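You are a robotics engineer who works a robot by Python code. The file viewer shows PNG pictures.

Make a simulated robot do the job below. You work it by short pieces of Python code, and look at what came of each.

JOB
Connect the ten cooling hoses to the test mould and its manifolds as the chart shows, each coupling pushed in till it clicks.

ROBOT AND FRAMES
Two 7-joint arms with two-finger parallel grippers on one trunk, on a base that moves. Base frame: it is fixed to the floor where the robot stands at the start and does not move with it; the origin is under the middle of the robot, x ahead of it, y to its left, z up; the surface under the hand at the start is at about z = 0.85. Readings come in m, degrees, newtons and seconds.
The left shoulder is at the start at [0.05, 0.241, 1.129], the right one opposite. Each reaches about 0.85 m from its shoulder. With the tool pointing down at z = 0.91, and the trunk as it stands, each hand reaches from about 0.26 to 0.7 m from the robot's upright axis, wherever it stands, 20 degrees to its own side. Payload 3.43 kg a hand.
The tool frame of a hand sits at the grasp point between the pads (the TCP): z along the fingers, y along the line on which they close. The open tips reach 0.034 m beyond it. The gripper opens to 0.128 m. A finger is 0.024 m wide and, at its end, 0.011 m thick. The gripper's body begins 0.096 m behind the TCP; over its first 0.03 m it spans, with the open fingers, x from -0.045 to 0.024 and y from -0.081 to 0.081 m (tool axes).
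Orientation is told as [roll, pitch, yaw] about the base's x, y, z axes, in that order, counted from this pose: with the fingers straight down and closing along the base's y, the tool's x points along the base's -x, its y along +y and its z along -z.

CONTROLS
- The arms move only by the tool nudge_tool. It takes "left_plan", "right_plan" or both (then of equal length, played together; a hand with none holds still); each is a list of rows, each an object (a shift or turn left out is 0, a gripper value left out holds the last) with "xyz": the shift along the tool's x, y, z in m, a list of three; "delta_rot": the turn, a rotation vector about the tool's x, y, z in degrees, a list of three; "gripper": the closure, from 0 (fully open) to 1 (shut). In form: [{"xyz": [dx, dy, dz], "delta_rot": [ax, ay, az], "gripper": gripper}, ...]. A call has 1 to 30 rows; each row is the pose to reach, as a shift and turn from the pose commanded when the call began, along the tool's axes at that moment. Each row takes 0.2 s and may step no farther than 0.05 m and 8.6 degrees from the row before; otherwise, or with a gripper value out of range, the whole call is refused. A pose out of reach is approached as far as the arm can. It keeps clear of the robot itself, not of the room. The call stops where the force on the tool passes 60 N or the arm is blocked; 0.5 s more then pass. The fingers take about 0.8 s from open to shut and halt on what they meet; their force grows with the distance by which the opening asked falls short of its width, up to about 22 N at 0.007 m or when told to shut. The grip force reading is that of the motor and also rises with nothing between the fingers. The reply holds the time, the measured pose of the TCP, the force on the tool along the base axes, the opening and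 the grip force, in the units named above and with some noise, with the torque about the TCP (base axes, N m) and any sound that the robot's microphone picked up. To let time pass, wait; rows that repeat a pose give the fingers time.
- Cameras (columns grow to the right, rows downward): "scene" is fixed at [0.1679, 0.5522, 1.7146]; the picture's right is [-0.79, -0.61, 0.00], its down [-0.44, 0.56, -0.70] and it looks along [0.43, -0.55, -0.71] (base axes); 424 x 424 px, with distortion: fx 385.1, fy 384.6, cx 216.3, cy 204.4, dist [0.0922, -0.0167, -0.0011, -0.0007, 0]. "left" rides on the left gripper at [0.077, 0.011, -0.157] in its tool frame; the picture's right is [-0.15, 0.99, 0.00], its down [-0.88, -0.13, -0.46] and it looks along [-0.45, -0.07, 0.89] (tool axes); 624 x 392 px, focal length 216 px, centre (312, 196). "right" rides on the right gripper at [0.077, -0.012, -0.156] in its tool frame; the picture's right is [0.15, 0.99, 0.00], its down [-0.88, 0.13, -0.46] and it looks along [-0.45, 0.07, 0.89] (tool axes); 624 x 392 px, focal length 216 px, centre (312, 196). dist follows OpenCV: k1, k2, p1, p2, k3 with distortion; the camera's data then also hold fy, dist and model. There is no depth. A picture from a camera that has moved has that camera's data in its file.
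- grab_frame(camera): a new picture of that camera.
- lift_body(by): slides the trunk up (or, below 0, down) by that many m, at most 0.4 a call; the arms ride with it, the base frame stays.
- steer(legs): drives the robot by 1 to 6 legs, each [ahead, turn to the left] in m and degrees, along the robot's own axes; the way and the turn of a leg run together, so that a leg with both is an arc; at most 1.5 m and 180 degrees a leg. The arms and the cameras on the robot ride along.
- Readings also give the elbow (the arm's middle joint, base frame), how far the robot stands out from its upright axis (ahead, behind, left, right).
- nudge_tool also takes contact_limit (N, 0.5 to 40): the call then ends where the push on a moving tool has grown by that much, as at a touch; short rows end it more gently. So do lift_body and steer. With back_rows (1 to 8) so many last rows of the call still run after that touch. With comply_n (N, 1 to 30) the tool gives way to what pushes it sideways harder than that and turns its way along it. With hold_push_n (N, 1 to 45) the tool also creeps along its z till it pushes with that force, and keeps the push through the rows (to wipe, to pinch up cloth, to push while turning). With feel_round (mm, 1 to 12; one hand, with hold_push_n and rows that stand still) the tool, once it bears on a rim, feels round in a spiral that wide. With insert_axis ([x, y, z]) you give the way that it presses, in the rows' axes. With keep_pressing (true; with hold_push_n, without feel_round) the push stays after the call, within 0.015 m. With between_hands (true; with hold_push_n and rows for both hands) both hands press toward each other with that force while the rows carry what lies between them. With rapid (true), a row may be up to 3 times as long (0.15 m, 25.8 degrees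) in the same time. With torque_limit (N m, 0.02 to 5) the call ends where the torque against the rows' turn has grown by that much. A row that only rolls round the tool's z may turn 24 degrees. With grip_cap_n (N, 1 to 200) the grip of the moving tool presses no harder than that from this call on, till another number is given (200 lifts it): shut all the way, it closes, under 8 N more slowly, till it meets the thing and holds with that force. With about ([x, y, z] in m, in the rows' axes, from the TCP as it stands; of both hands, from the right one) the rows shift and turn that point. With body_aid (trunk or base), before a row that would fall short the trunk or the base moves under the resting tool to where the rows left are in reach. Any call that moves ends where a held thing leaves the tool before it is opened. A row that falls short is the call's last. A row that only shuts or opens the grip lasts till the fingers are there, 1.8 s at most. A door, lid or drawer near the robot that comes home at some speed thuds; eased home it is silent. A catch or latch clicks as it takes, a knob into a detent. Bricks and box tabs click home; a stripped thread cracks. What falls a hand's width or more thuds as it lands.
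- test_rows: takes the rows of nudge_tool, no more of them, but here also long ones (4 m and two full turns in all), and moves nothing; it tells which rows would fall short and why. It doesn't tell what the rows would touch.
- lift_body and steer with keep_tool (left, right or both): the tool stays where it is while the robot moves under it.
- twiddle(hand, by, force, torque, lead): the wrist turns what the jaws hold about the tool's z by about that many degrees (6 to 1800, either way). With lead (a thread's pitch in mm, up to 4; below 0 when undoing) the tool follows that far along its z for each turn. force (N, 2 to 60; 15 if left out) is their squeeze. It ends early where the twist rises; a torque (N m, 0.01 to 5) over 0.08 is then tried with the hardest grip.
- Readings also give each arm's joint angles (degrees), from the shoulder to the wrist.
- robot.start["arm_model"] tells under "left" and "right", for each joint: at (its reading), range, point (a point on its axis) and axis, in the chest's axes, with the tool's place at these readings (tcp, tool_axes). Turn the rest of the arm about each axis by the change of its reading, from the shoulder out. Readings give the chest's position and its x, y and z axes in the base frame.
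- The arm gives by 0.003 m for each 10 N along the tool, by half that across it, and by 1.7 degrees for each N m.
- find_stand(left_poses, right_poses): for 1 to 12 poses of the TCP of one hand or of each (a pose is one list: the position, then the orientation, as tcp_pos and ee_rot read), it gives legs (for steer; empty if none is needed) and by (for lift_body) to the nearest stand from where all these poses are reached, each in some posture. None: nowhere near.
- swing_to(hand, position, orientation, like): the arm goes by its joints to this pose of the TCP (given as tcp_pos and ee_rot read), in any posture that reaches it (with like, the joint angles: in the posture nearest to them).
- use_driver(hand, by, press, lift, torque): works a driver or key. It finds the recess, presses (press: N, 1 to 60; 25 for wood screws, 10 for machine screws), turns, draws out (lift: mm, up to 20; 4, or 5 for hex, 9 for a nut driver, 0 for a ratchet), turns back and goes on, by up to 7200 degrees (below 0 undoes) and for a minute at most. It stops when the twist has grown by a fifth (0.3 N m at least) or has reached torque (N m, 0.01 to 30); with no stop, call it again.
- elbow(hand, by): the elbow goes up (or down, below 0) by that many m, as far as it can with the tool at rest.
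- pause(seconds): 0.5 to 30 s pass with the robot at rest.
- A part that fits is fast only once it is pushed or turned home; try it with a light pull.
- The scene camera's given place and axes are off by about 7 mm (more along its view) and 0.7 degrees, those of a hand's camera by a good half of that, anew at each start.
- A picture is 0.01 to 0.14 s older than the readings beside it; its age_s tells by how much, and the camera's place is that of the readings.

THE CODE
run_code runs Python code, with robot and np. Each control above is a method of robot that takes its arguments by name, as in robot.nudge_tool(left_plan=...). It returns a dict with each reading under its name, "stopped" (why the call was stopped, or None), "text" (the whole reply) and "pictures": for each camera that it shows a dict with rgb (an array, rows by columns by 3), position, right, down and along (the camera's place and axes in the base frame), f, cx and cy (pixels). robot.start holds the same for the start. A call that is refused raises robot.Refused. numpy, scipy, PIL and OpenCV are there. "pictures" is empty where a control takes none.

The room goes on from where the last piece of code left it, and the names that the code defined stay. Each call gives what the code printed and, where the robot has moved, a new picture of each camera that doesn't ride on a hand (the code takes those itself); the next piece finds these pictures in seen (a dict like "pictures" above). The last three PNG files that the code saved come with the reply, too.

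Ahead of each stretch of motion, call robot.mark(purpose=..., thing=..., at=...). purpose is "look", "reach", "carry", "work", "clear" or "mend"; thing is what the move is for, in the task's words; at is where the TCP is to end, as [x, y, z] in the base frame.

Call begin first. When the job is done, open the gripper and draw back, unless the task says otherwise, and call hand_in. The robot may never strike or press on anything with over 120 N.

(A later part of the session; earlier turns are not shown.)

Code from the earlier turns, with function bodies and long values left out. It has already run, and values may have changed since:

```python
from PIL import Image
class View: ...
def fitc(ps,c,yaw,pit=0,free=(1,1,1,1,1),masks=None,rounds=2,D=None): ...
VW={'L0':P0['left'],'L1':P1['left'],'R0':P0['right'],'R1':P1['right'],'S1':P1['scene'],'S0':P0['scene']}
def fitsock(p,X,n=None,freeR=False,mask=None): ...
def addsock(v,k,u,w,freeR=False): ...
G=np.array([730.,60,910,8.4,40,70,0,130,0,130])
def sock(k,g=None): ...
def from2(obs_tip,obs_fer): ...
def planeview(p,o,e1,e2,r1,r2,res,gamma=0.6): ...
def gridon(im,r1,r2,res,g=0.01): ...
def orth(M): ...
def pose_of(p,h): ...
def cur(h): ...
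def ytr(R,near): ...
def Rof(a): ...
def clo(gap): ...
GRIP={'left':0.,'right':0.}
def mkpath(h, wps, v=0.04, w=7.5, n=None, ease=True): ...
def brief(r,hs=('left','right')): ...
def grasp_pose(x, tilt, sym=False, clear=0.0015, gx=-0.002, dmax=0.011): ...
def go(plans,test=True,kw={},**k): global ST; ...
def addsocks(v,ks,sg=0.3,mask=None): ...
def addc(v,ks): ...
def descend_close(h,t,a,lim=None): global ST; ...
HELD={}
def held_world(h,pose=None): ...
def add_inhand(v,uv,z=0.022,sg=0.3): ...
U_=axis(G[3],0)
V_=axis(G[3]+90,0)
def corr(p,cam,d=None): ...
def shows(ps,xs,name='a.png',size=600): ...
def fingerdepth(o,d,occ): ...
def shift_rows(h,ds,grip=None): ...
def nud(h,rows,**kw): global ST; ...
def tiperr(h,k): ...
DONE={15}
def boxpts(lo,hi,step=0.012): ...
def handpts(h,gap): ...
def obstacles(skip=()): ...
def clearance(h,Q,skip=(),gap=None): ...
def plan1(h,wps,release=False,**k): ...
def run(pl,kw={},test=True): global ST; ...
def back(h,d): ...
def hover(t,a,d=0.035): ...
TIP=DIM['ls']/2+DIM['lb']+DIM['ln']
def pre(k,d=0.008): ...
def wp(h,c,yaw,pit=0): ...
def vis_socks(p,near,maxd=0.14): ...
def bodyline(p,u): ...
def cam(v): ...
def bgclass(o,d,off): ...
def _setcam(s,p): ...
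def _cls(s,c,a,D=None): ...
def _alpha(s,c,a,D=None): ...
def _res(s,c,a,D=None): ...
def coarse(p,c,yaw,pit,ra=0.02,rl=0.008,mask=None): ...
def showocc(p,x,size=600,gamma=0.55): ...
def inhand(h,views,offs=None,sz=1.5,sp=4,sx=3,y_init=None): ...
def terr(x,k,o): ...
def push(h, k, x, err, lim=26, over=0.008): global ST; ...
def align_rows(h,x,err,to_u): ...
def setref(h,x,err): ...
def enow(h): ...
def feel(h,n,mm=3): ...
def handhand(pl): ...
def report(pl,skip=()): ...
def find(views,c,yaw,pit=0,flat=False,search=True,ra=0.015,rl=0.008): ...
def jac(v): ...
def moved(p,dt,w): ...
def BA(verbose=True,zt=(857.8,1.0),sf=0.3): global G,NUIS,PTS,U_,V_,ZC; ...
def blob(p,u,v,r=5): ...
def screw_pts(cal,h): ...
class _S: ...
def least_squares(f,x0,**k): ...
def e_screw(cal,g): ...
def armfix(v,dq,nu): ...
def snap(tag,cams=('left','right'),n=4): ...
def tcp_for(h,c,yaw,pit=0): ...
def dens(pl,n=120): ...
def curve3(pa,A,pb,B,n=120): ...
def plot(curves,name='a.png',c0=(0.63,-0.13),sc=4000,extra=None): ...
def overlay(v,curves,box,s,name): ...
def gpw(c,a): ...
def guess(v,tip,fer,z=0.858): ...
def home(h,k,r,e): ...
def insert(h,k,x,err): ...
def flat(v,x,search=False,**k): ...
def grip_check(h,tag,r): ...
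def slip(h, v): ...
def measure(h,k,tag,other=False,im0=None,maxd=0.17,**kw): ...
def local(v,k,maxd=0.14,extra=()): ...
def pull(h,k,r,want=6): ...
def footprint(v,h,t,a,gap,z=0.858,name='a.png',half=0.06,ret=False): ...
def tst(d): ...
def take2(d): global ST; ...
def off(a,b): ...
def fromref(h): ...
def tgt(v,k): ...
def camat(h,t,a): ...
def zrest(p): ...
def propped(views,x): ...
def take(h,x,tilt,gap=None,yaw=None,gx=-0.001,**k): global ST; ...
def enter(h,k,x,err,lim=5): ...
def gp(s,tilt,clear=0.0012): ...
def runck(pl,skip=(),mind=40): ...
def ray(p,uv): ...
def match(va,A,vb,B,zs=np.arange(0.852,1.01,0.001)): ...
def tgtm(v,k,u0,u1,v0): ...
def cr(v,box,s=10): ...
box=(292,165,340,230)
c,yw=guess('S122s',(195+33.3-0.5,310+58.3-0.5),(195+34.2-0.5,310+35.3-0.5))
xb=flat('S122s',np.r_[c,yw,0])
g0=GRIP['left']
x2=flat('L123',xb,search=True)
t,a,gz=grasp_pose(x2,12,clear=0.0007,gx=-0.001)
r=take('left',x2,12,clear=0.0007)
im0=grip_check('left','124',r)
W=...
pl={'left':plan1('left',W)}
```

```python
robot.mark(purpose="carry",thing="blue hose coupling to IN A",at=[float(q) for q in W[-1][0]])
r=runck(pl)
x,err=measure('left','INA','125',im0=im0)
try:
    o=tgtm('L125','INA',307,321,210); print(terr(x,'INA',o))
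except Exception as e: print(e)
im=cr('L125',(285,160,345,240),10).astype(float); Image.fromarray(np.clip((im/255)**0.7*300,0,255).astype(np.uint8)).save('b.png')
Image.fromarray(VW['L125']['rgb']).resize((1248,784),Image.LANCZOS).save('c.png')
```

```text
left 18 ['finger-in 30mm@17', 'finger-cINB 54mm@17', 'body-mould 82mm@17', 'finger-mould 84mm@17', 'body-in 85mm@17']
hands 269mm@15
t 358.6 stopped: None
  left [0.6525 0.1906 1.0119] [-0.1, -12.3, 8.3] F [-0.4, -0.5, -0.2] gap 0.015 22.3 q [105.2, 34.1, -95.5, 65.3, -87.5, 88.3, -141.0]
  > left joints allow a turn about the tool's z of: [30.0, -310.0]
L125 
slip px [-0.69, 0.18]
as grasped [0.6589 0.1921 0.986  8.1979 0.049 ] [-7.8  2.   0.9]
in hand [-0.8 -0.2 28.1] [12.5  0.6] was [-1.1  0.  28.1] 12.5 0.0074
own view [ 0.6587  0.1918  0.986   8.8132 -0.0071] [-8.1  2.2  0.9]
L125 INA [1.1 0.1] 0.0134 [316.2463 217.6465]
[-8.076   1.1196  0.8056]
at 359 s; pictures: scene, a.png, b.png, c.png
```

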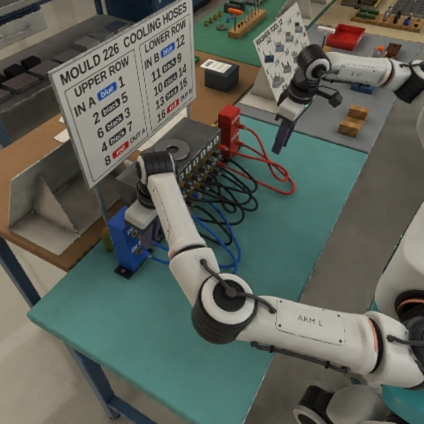

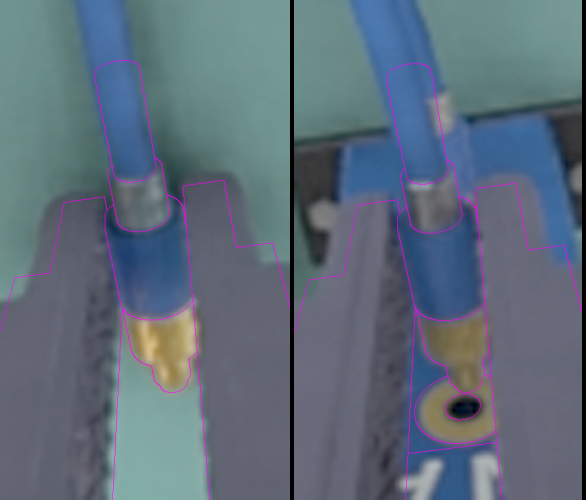

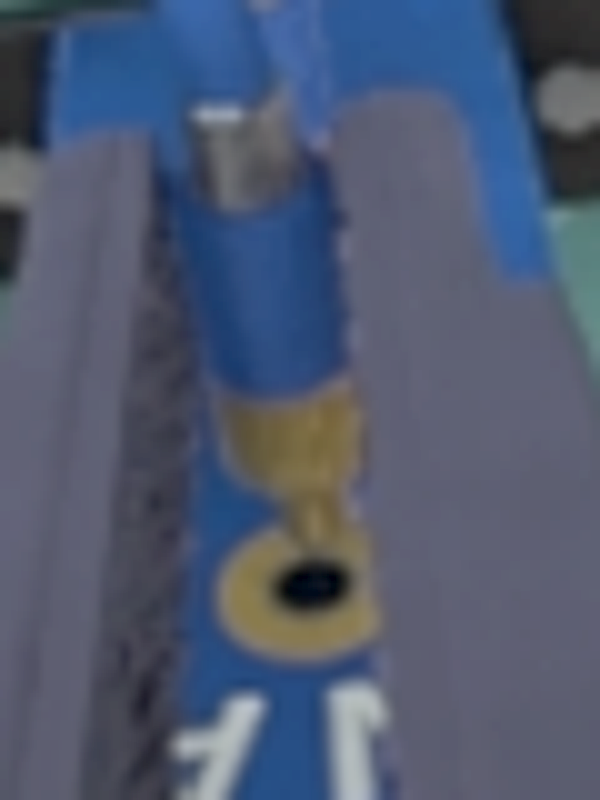

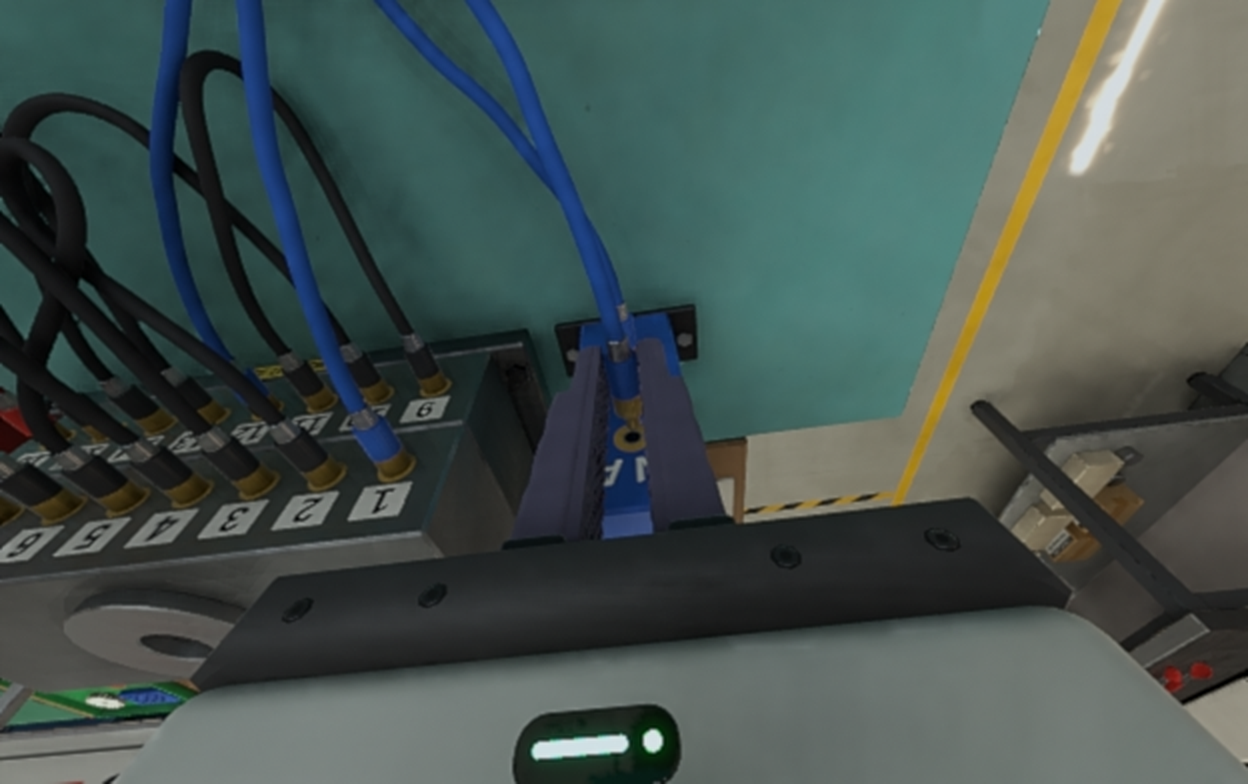

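```python
P=[robot.grab_frame(camera='left')['pictures']['left']['position'] for i in range(6)]; print(np.round(P,4)); print(VW['L125']['position'])
p=cam('L125')
for k in (1,2,3,4,9,10):
    c=sock(k)-(TIP-0.012)*U_
    try:
        xx,e=fitc([p],c,G[3],0,free=(1,1,0,0,0)); d=xx[:3]-c; print(k,np.round([d@U_*1e3,d@V_*1e3],1),round(e,4))
    except Exception as ex: print(k,ex)
Image.fromarray(cr('R125',(480,210,600,320),8)).save('a.png')
```

```text
[[0.5426 0.1871 1.1496]
 [0.5426 0.1871 1.1496]
 [0.5426 0.1871 1.1496]
 [0.5426 0.1871 1.1496]
 [0.5426 0.1871 1.1496]
 [0.5426 0.1871 1.1496]]
[0.5426 0.1871 1.1496]
1 [-0.2  0.9] 0.0074
2 [ 0.8 -1.2] 0.0058
3 [ 0.5 -0.6] 0.0057
4 [ 0.6 -0.6] 0.0063
9 [-0.   0.4] 0.0068
10 [ 0.2 -0.1] 0.0132
at 359 s; pictures: a.png
```

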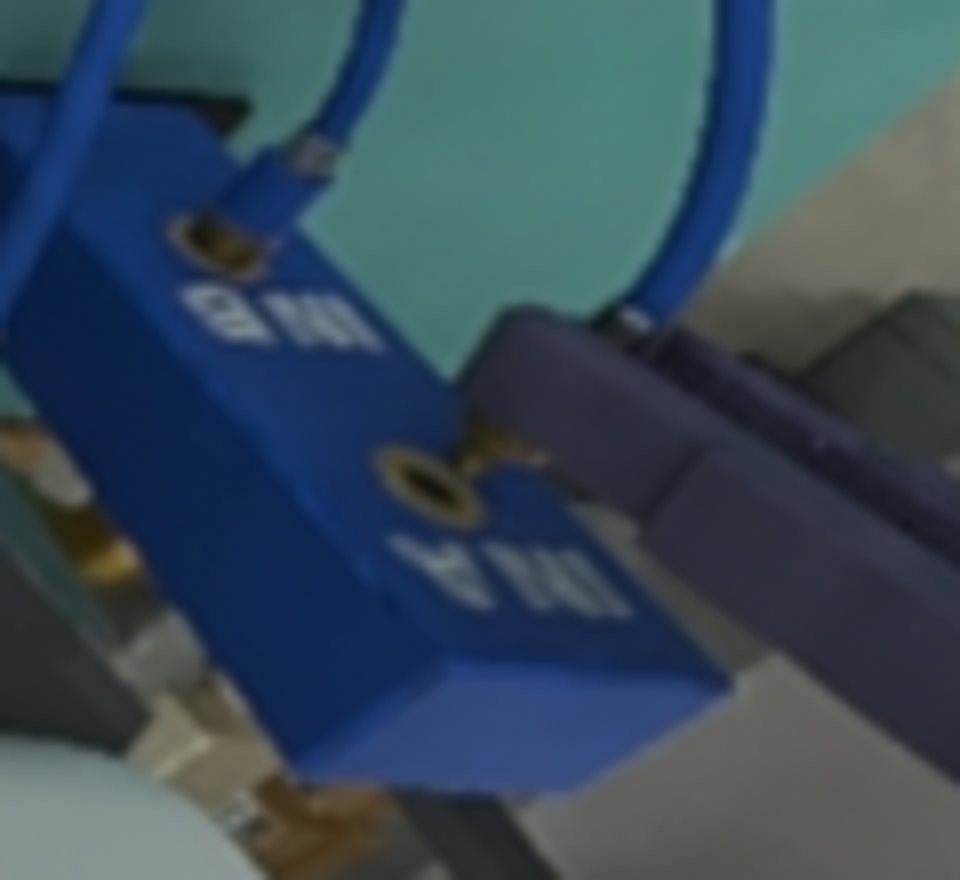

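```python
err=np.array([-8.0,1.0,0.5]); xa=np.r_[x[:3],8.5,0.0]; setref('left',xa,err); t=cur('left')[0]
robot.mark(purpose="work",thing="push the coupling into IN A till it clicks",at=[float(q) for q in t+0.020*U_])
rows=[align_rows('left',xa,err,u)[0] for u in (-4.5,-1.0,2.5,5.5)]
r=nud('left',rows,contact_limit=5); e=enow('left'); print('entered',e)
snap('126',('left',))
if e[0]>=2.5:
    ok=home('left','INA',r,e); print(ok)
snap('127',('left',))
im=np.hstack([cr(v,box) for v in ('L125','L126','L127')]).astype(float); im=np.clip((im/255)**0.7*300,0,255).astype(np.uint8)
Image.fromarray(im).save('a.png')
```

```text
t 360.2 stopped: stopped in row 4 (left hand): the force on the tool changed by as much as was asked; the commanded pose now lies on the row's line, as far along as the tool got
  left [0.664  0.1905 1.0116] [-0.1, -12.2, 8.3] F [-2.1, -0.6, 2.1] gap 0.015 22.1 q [104.7, 31.6, -95.4, 60.3, -87.5, 88.3, -143.5]
  > left joints allow a turn about the tool's z of: [20.0, -310.0]
  > stopped in row 4 (left hand): the force on the tool changed by as much as was asked; the commanded pose now lies on the row's line, as far along as the tool got
entered [ 2.5 -1.1 -0.2  0.1 -0.2]
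t 361.4 stopped: None
  left [0.6731 0.1915 1.0135] [-0.1, -10.6, 8.0] F [-20.5, -4.0, 0.2] gap 0.0151 21.7 q [104.0, 27.8, -95.2, 52.1, -86.6, 89.7, -148.0]
  > left joints allow a turn about the tool's z of: [20.0, -320.0]
  > heard: snap
pressed [11.9 -1.2 -0.7 -0.  -1.8]
t 362.3 stopped: None
  left [0.6724 0.1921 1.012 ] [-0.3, -12.8, 8.4] F [10.2, 0.9, -2.9] gap 0.015 22.4 q [104.4, 31.0, -95.2, 58.8, -88.0, 87.7, -144.4]
  > left joints allow a turn about the tool's z of: [20.0, -310.0]
pull 10.2 N moved -1.4 mm HOLDS
[11.7 -0.9  0.5  0.2  0.5]
True
at 362 s; pictures: scene, a.png
```

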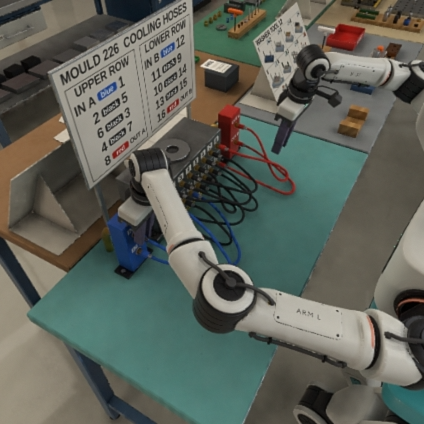

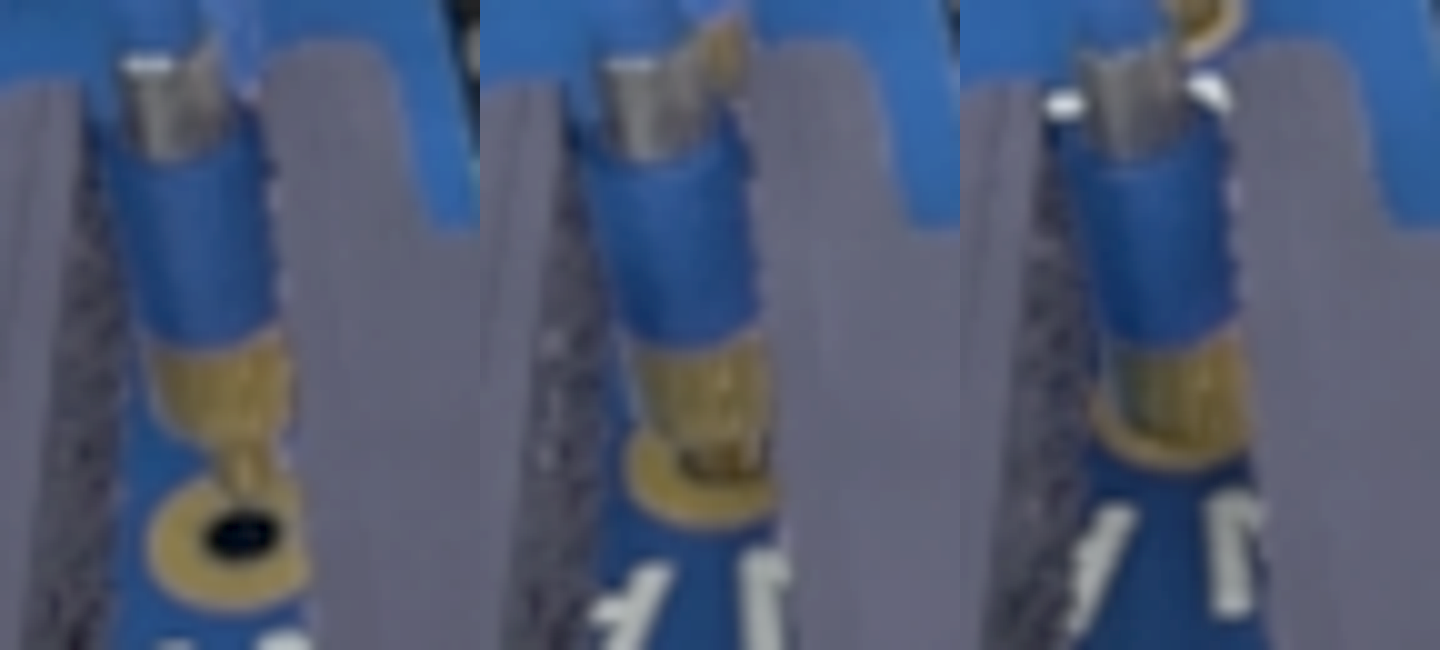

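```python
W=[back('left',0.036),(np.array([0.62,0.19,1.07]),(6,16),None),(np.array([0.52,0.19,1.08]),(0,22),None)]
robot.mark(purpose="clear",thing="let go of the blue hose at IN A and draw back",at=[0.52,0.19,1.08])
pl={'left':plan1('left',W,release=True)}
r=runck(pl)
snap('128',('left','right','scene'),n=10)
def big(v,box,s,g=0.7):
    im=cr(v,box,s).astype(float); return Image.fromarray(np.clip((im/255)**g*290,0,255).astype(np.uint8))
big('L128',(0,0,624,300),2).save('a.png'); big('R128',(200,40,600,310),3).save('b.png'); big('S128',(95,90,315,310),5).save('c.png')
print(sorted(map(str,DONE)),len(DONE))
```

```text
left 7 ['finger-cINA 10mm@0', 'finger-in 14mm@0', 'finger-mould 71mm@0', 'finger-cINB 77mm@0', 'finger-c1 97mm@0']
hands 273mm@3
t 365.4 stopped: None
  left [0.5167 0.1897 1.0807] [0.1, -21.4, 0.1] F [-0.4, 0.1, 0.8] gap 0.0312 0.1 q [115.0, 56.6, -88.7, 108.1, -86.8, 93.6, -128.4]
  > left joints allow a turn about the tool's z of: [40.0, -300.0]
['1', '10', '11', '12', '13', '14', '15', '16', '2', '3', '4', '5', '6', '7', '8', '9', 'INA', 'INB', 'OUTA', 'OUTB'] 20
at 365 s; pictures: scene, a.png, b.png, c.png
```

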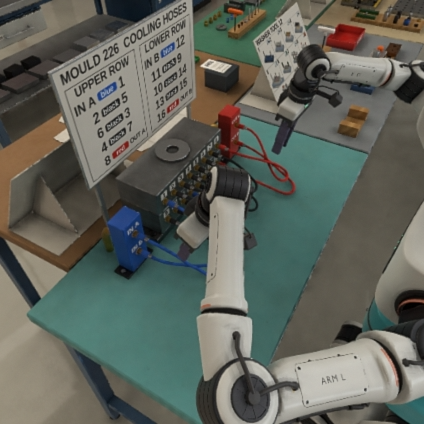

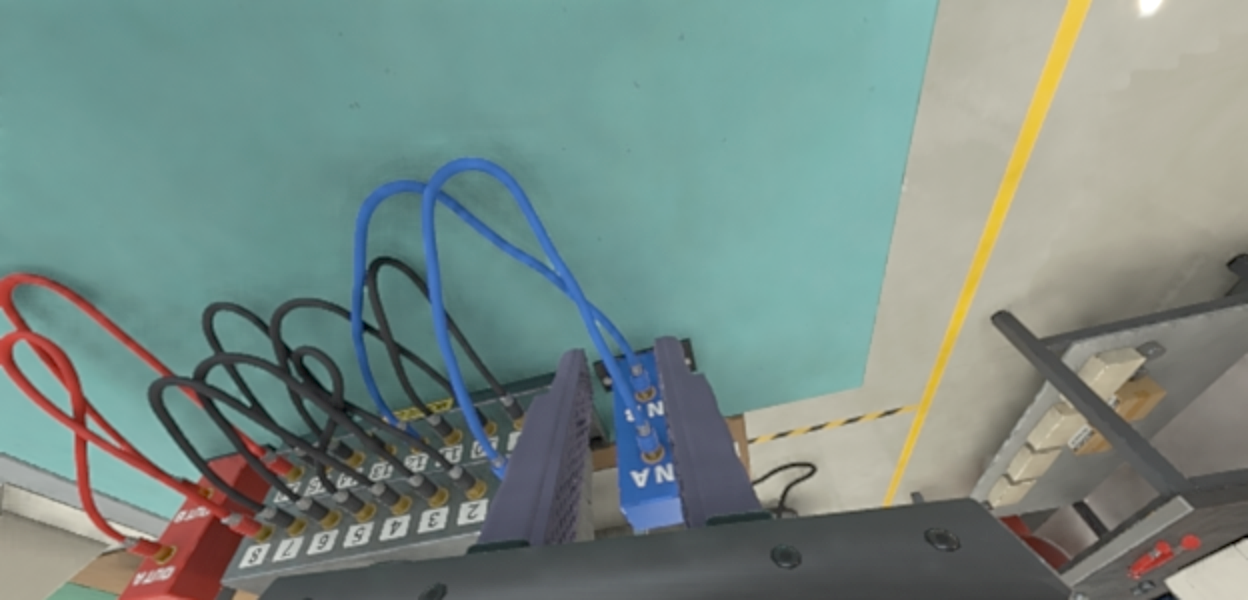

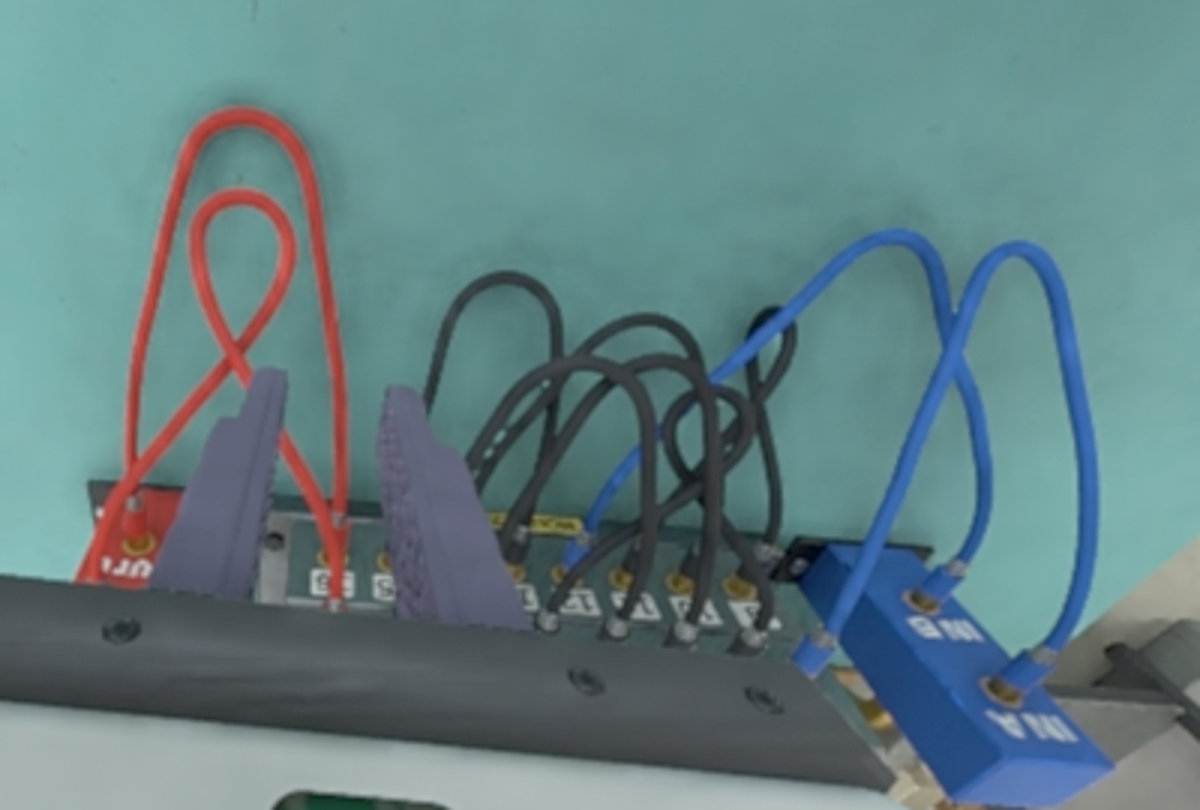

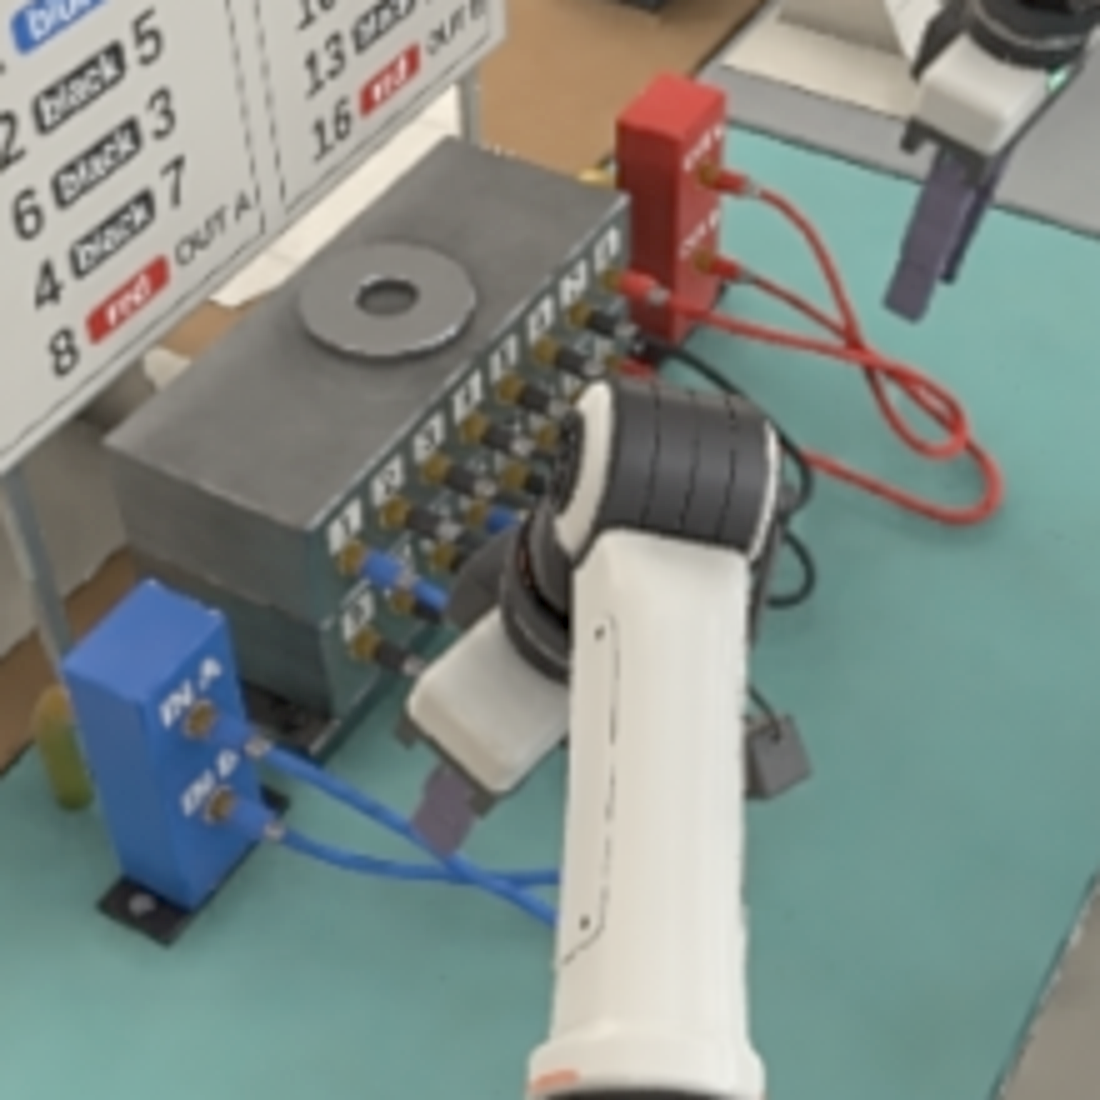

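```python
for v in ('L128','R128','L125','L121b'):
    p=cam(v); out=[]
    for k in list(range(1,17))+['INA','INB','OUTA','OUTB']:
        c=sock(k)-(TIP-0.012)*U_
        try:
            xx,e=fitc([p],c,G[3],0,free=(1,1,0,0,0)); d=xx[:3]-c; out.append('%s:%.1f(%.3f)'%(k,d@U_*1e3,e))
        except Exception as ex: pass
    print(v,' '.join(out))
big('L128',(60,115,280,295),6,0.55).save('a.png'); big('L125',(0,100,260,290),5,0.55).save('b.png')
snap('128c',('scene',),n=10); big('S128c',(40,0,210,200),5,1.0).save('c.png')
```

```text
L128 1:-4.0(0.008) 2:-0.8(0.004) 3:-1.5(0.005) 4:-0.8(0.004) 5:-4.1(0.004) 6:-3.5(0.005) 7:-0.3(0.008) 8:0.1(0.014) 9:-1.5(0.007) 10:-0.1(0.012) 11:-0.9(0.008) 12:-0.9(0.009) 13:3.3(0.006) 14:-0.1(0.008) 15:-1.5(0.007) 16:-0.0(0.011) INA:-2.6(0.007) INB:-0.5(0.006) OUTA:-0.4(0.016) OUTB:10.5(0.016)
code9:62: RuntimeWarning: invalid value encountered in scalar divide
  return x,r@r/len(r)
R128 1:-1.8(0.008) 2:-0.9(0.003) 3:-1.6(0.003) 4:-0.7(0.003) 5:-2.6(0.003) 6:0.0(nan) 7:-5.5(0.003) 8:-3.0(0.003) 9:-1.7(0.008) 10:-0.7(0.007) 11:-1.5(0.007) 12:-1.1(0.010) 13:-1.0(0.008) 14:0.0(nan) 15:-0.4(0.004) 16:-0.5(0.014) INA:-0.7(0.014) INB:-0.4(0.015) OUTA:0.8(0.007) OUTB:-0.6(0.010)
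L125 1:-0.2(0.007) 2:0.8(0.006) 3:0.5(0.006) 4:0.6(0.006) 5:0.3(0.007) 6:0.1(0.008) 7:-7.6(0.007) 9:-0.0(0.007) 10:0.2(0.013) 11:0.7(0.009) 12:-0.6(0.010) 13:-0.4(0.010) 14:0.3(0.009) 15:-0.2(0.009) 16:1.0(0.013) INA:2.0(0.012) INB:-4.6(0.010)
L121b 1:-0.3(0.011) 2:-0.4(0.007) 3:-0.8(0.006) 4:-0.2(0.006) 5:-1.1(0.006) 6:-1.1(0.006) 7:-0.9(0.010) 8:-0.8(0.013) 9:-2.3(0.011) 10:-0.6(0.007) 11:-1.0(0.008) 12:-1.5(0.010) 13:-1.7(0.010) 14:-1.1(0.009) 15:-0.6(0.010) 16:1.0(0.012) INA:0.3(0.012) INB:-0.7(0.013) OUTB:-8.1(0.011)
at 365 s; pictures: a.png, b.png, c.png
```

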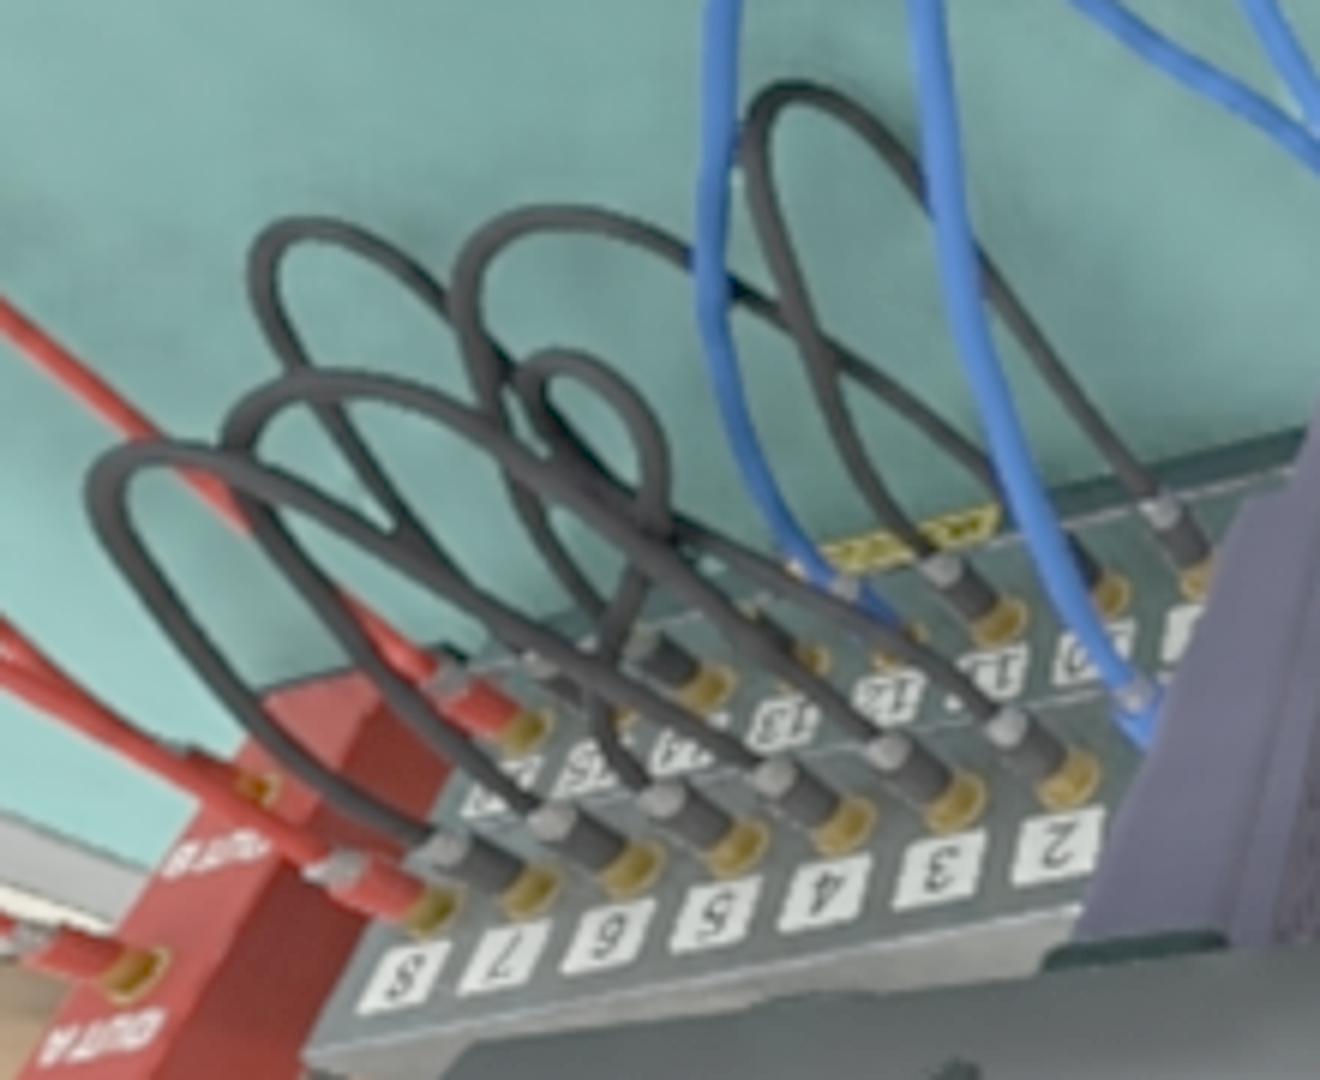

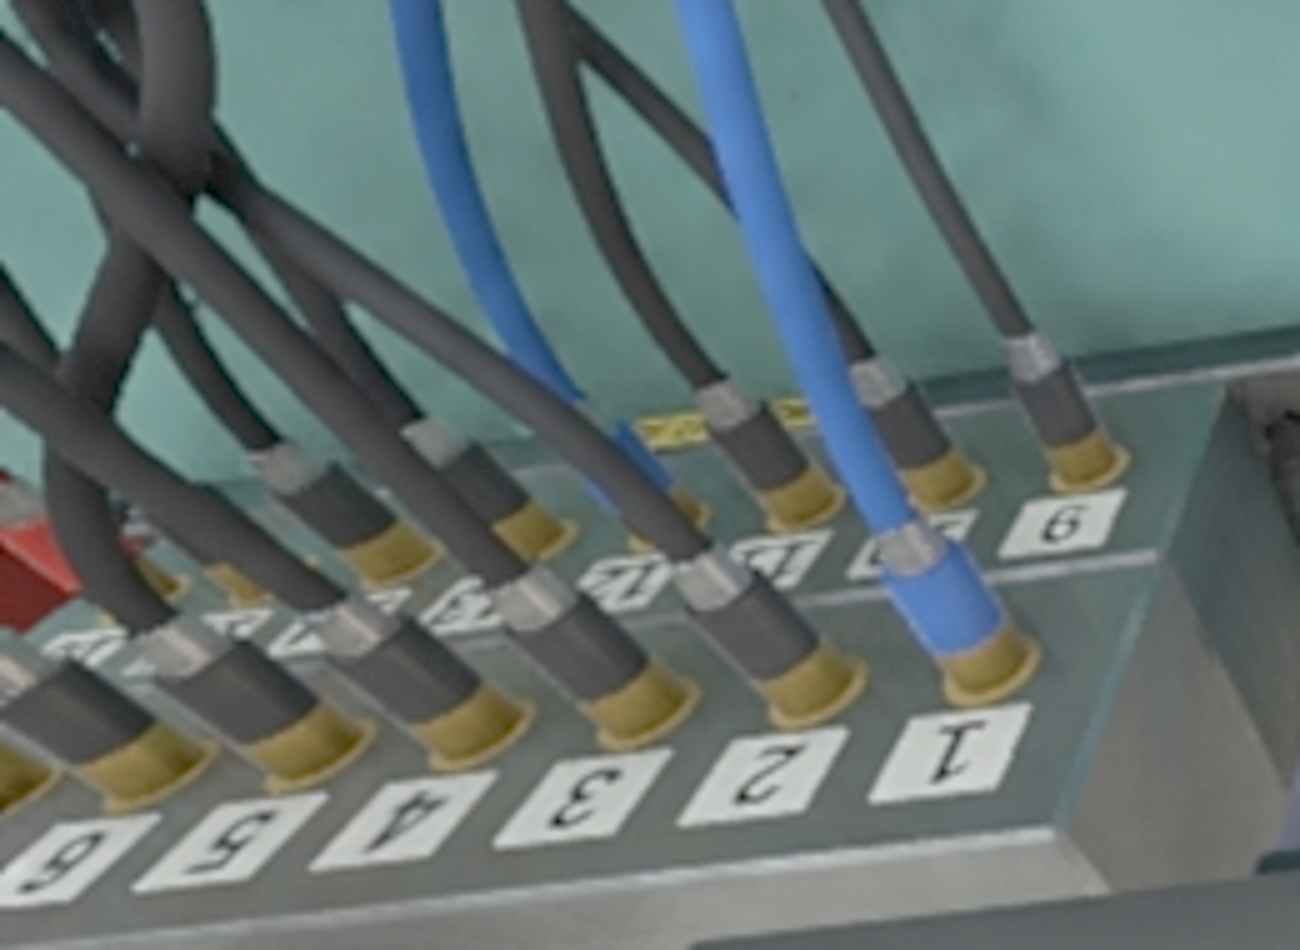

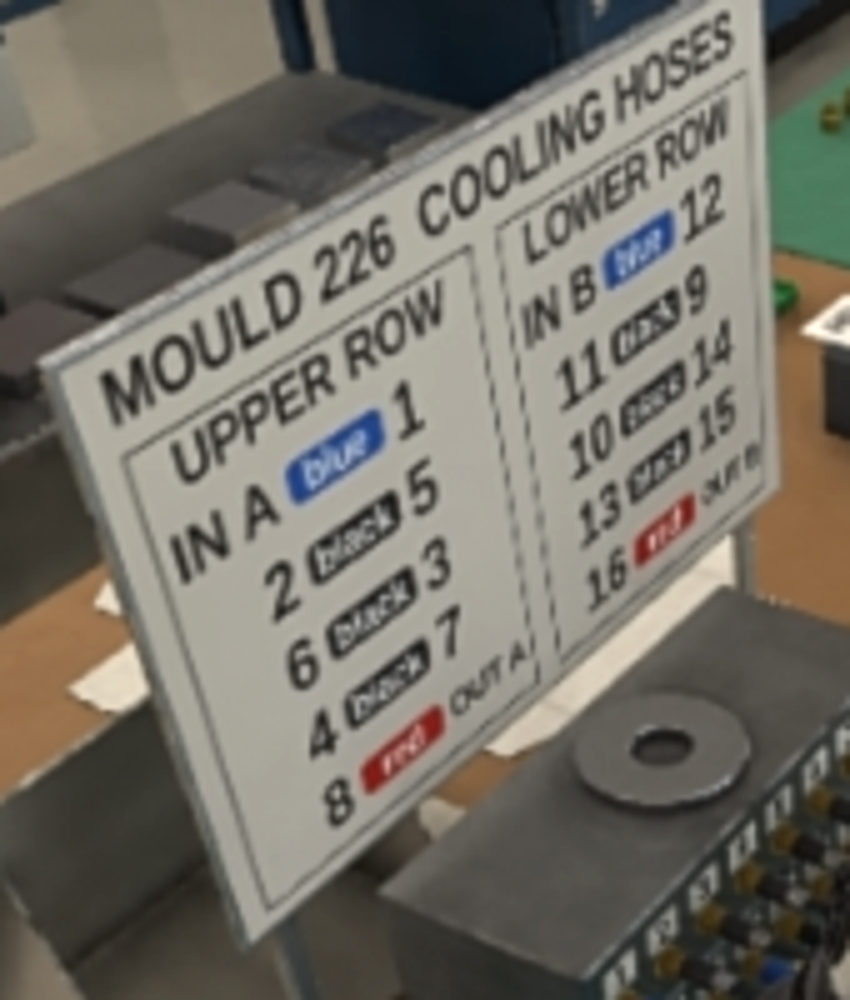

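Request:
hand_in()

```text
Handed in.
```

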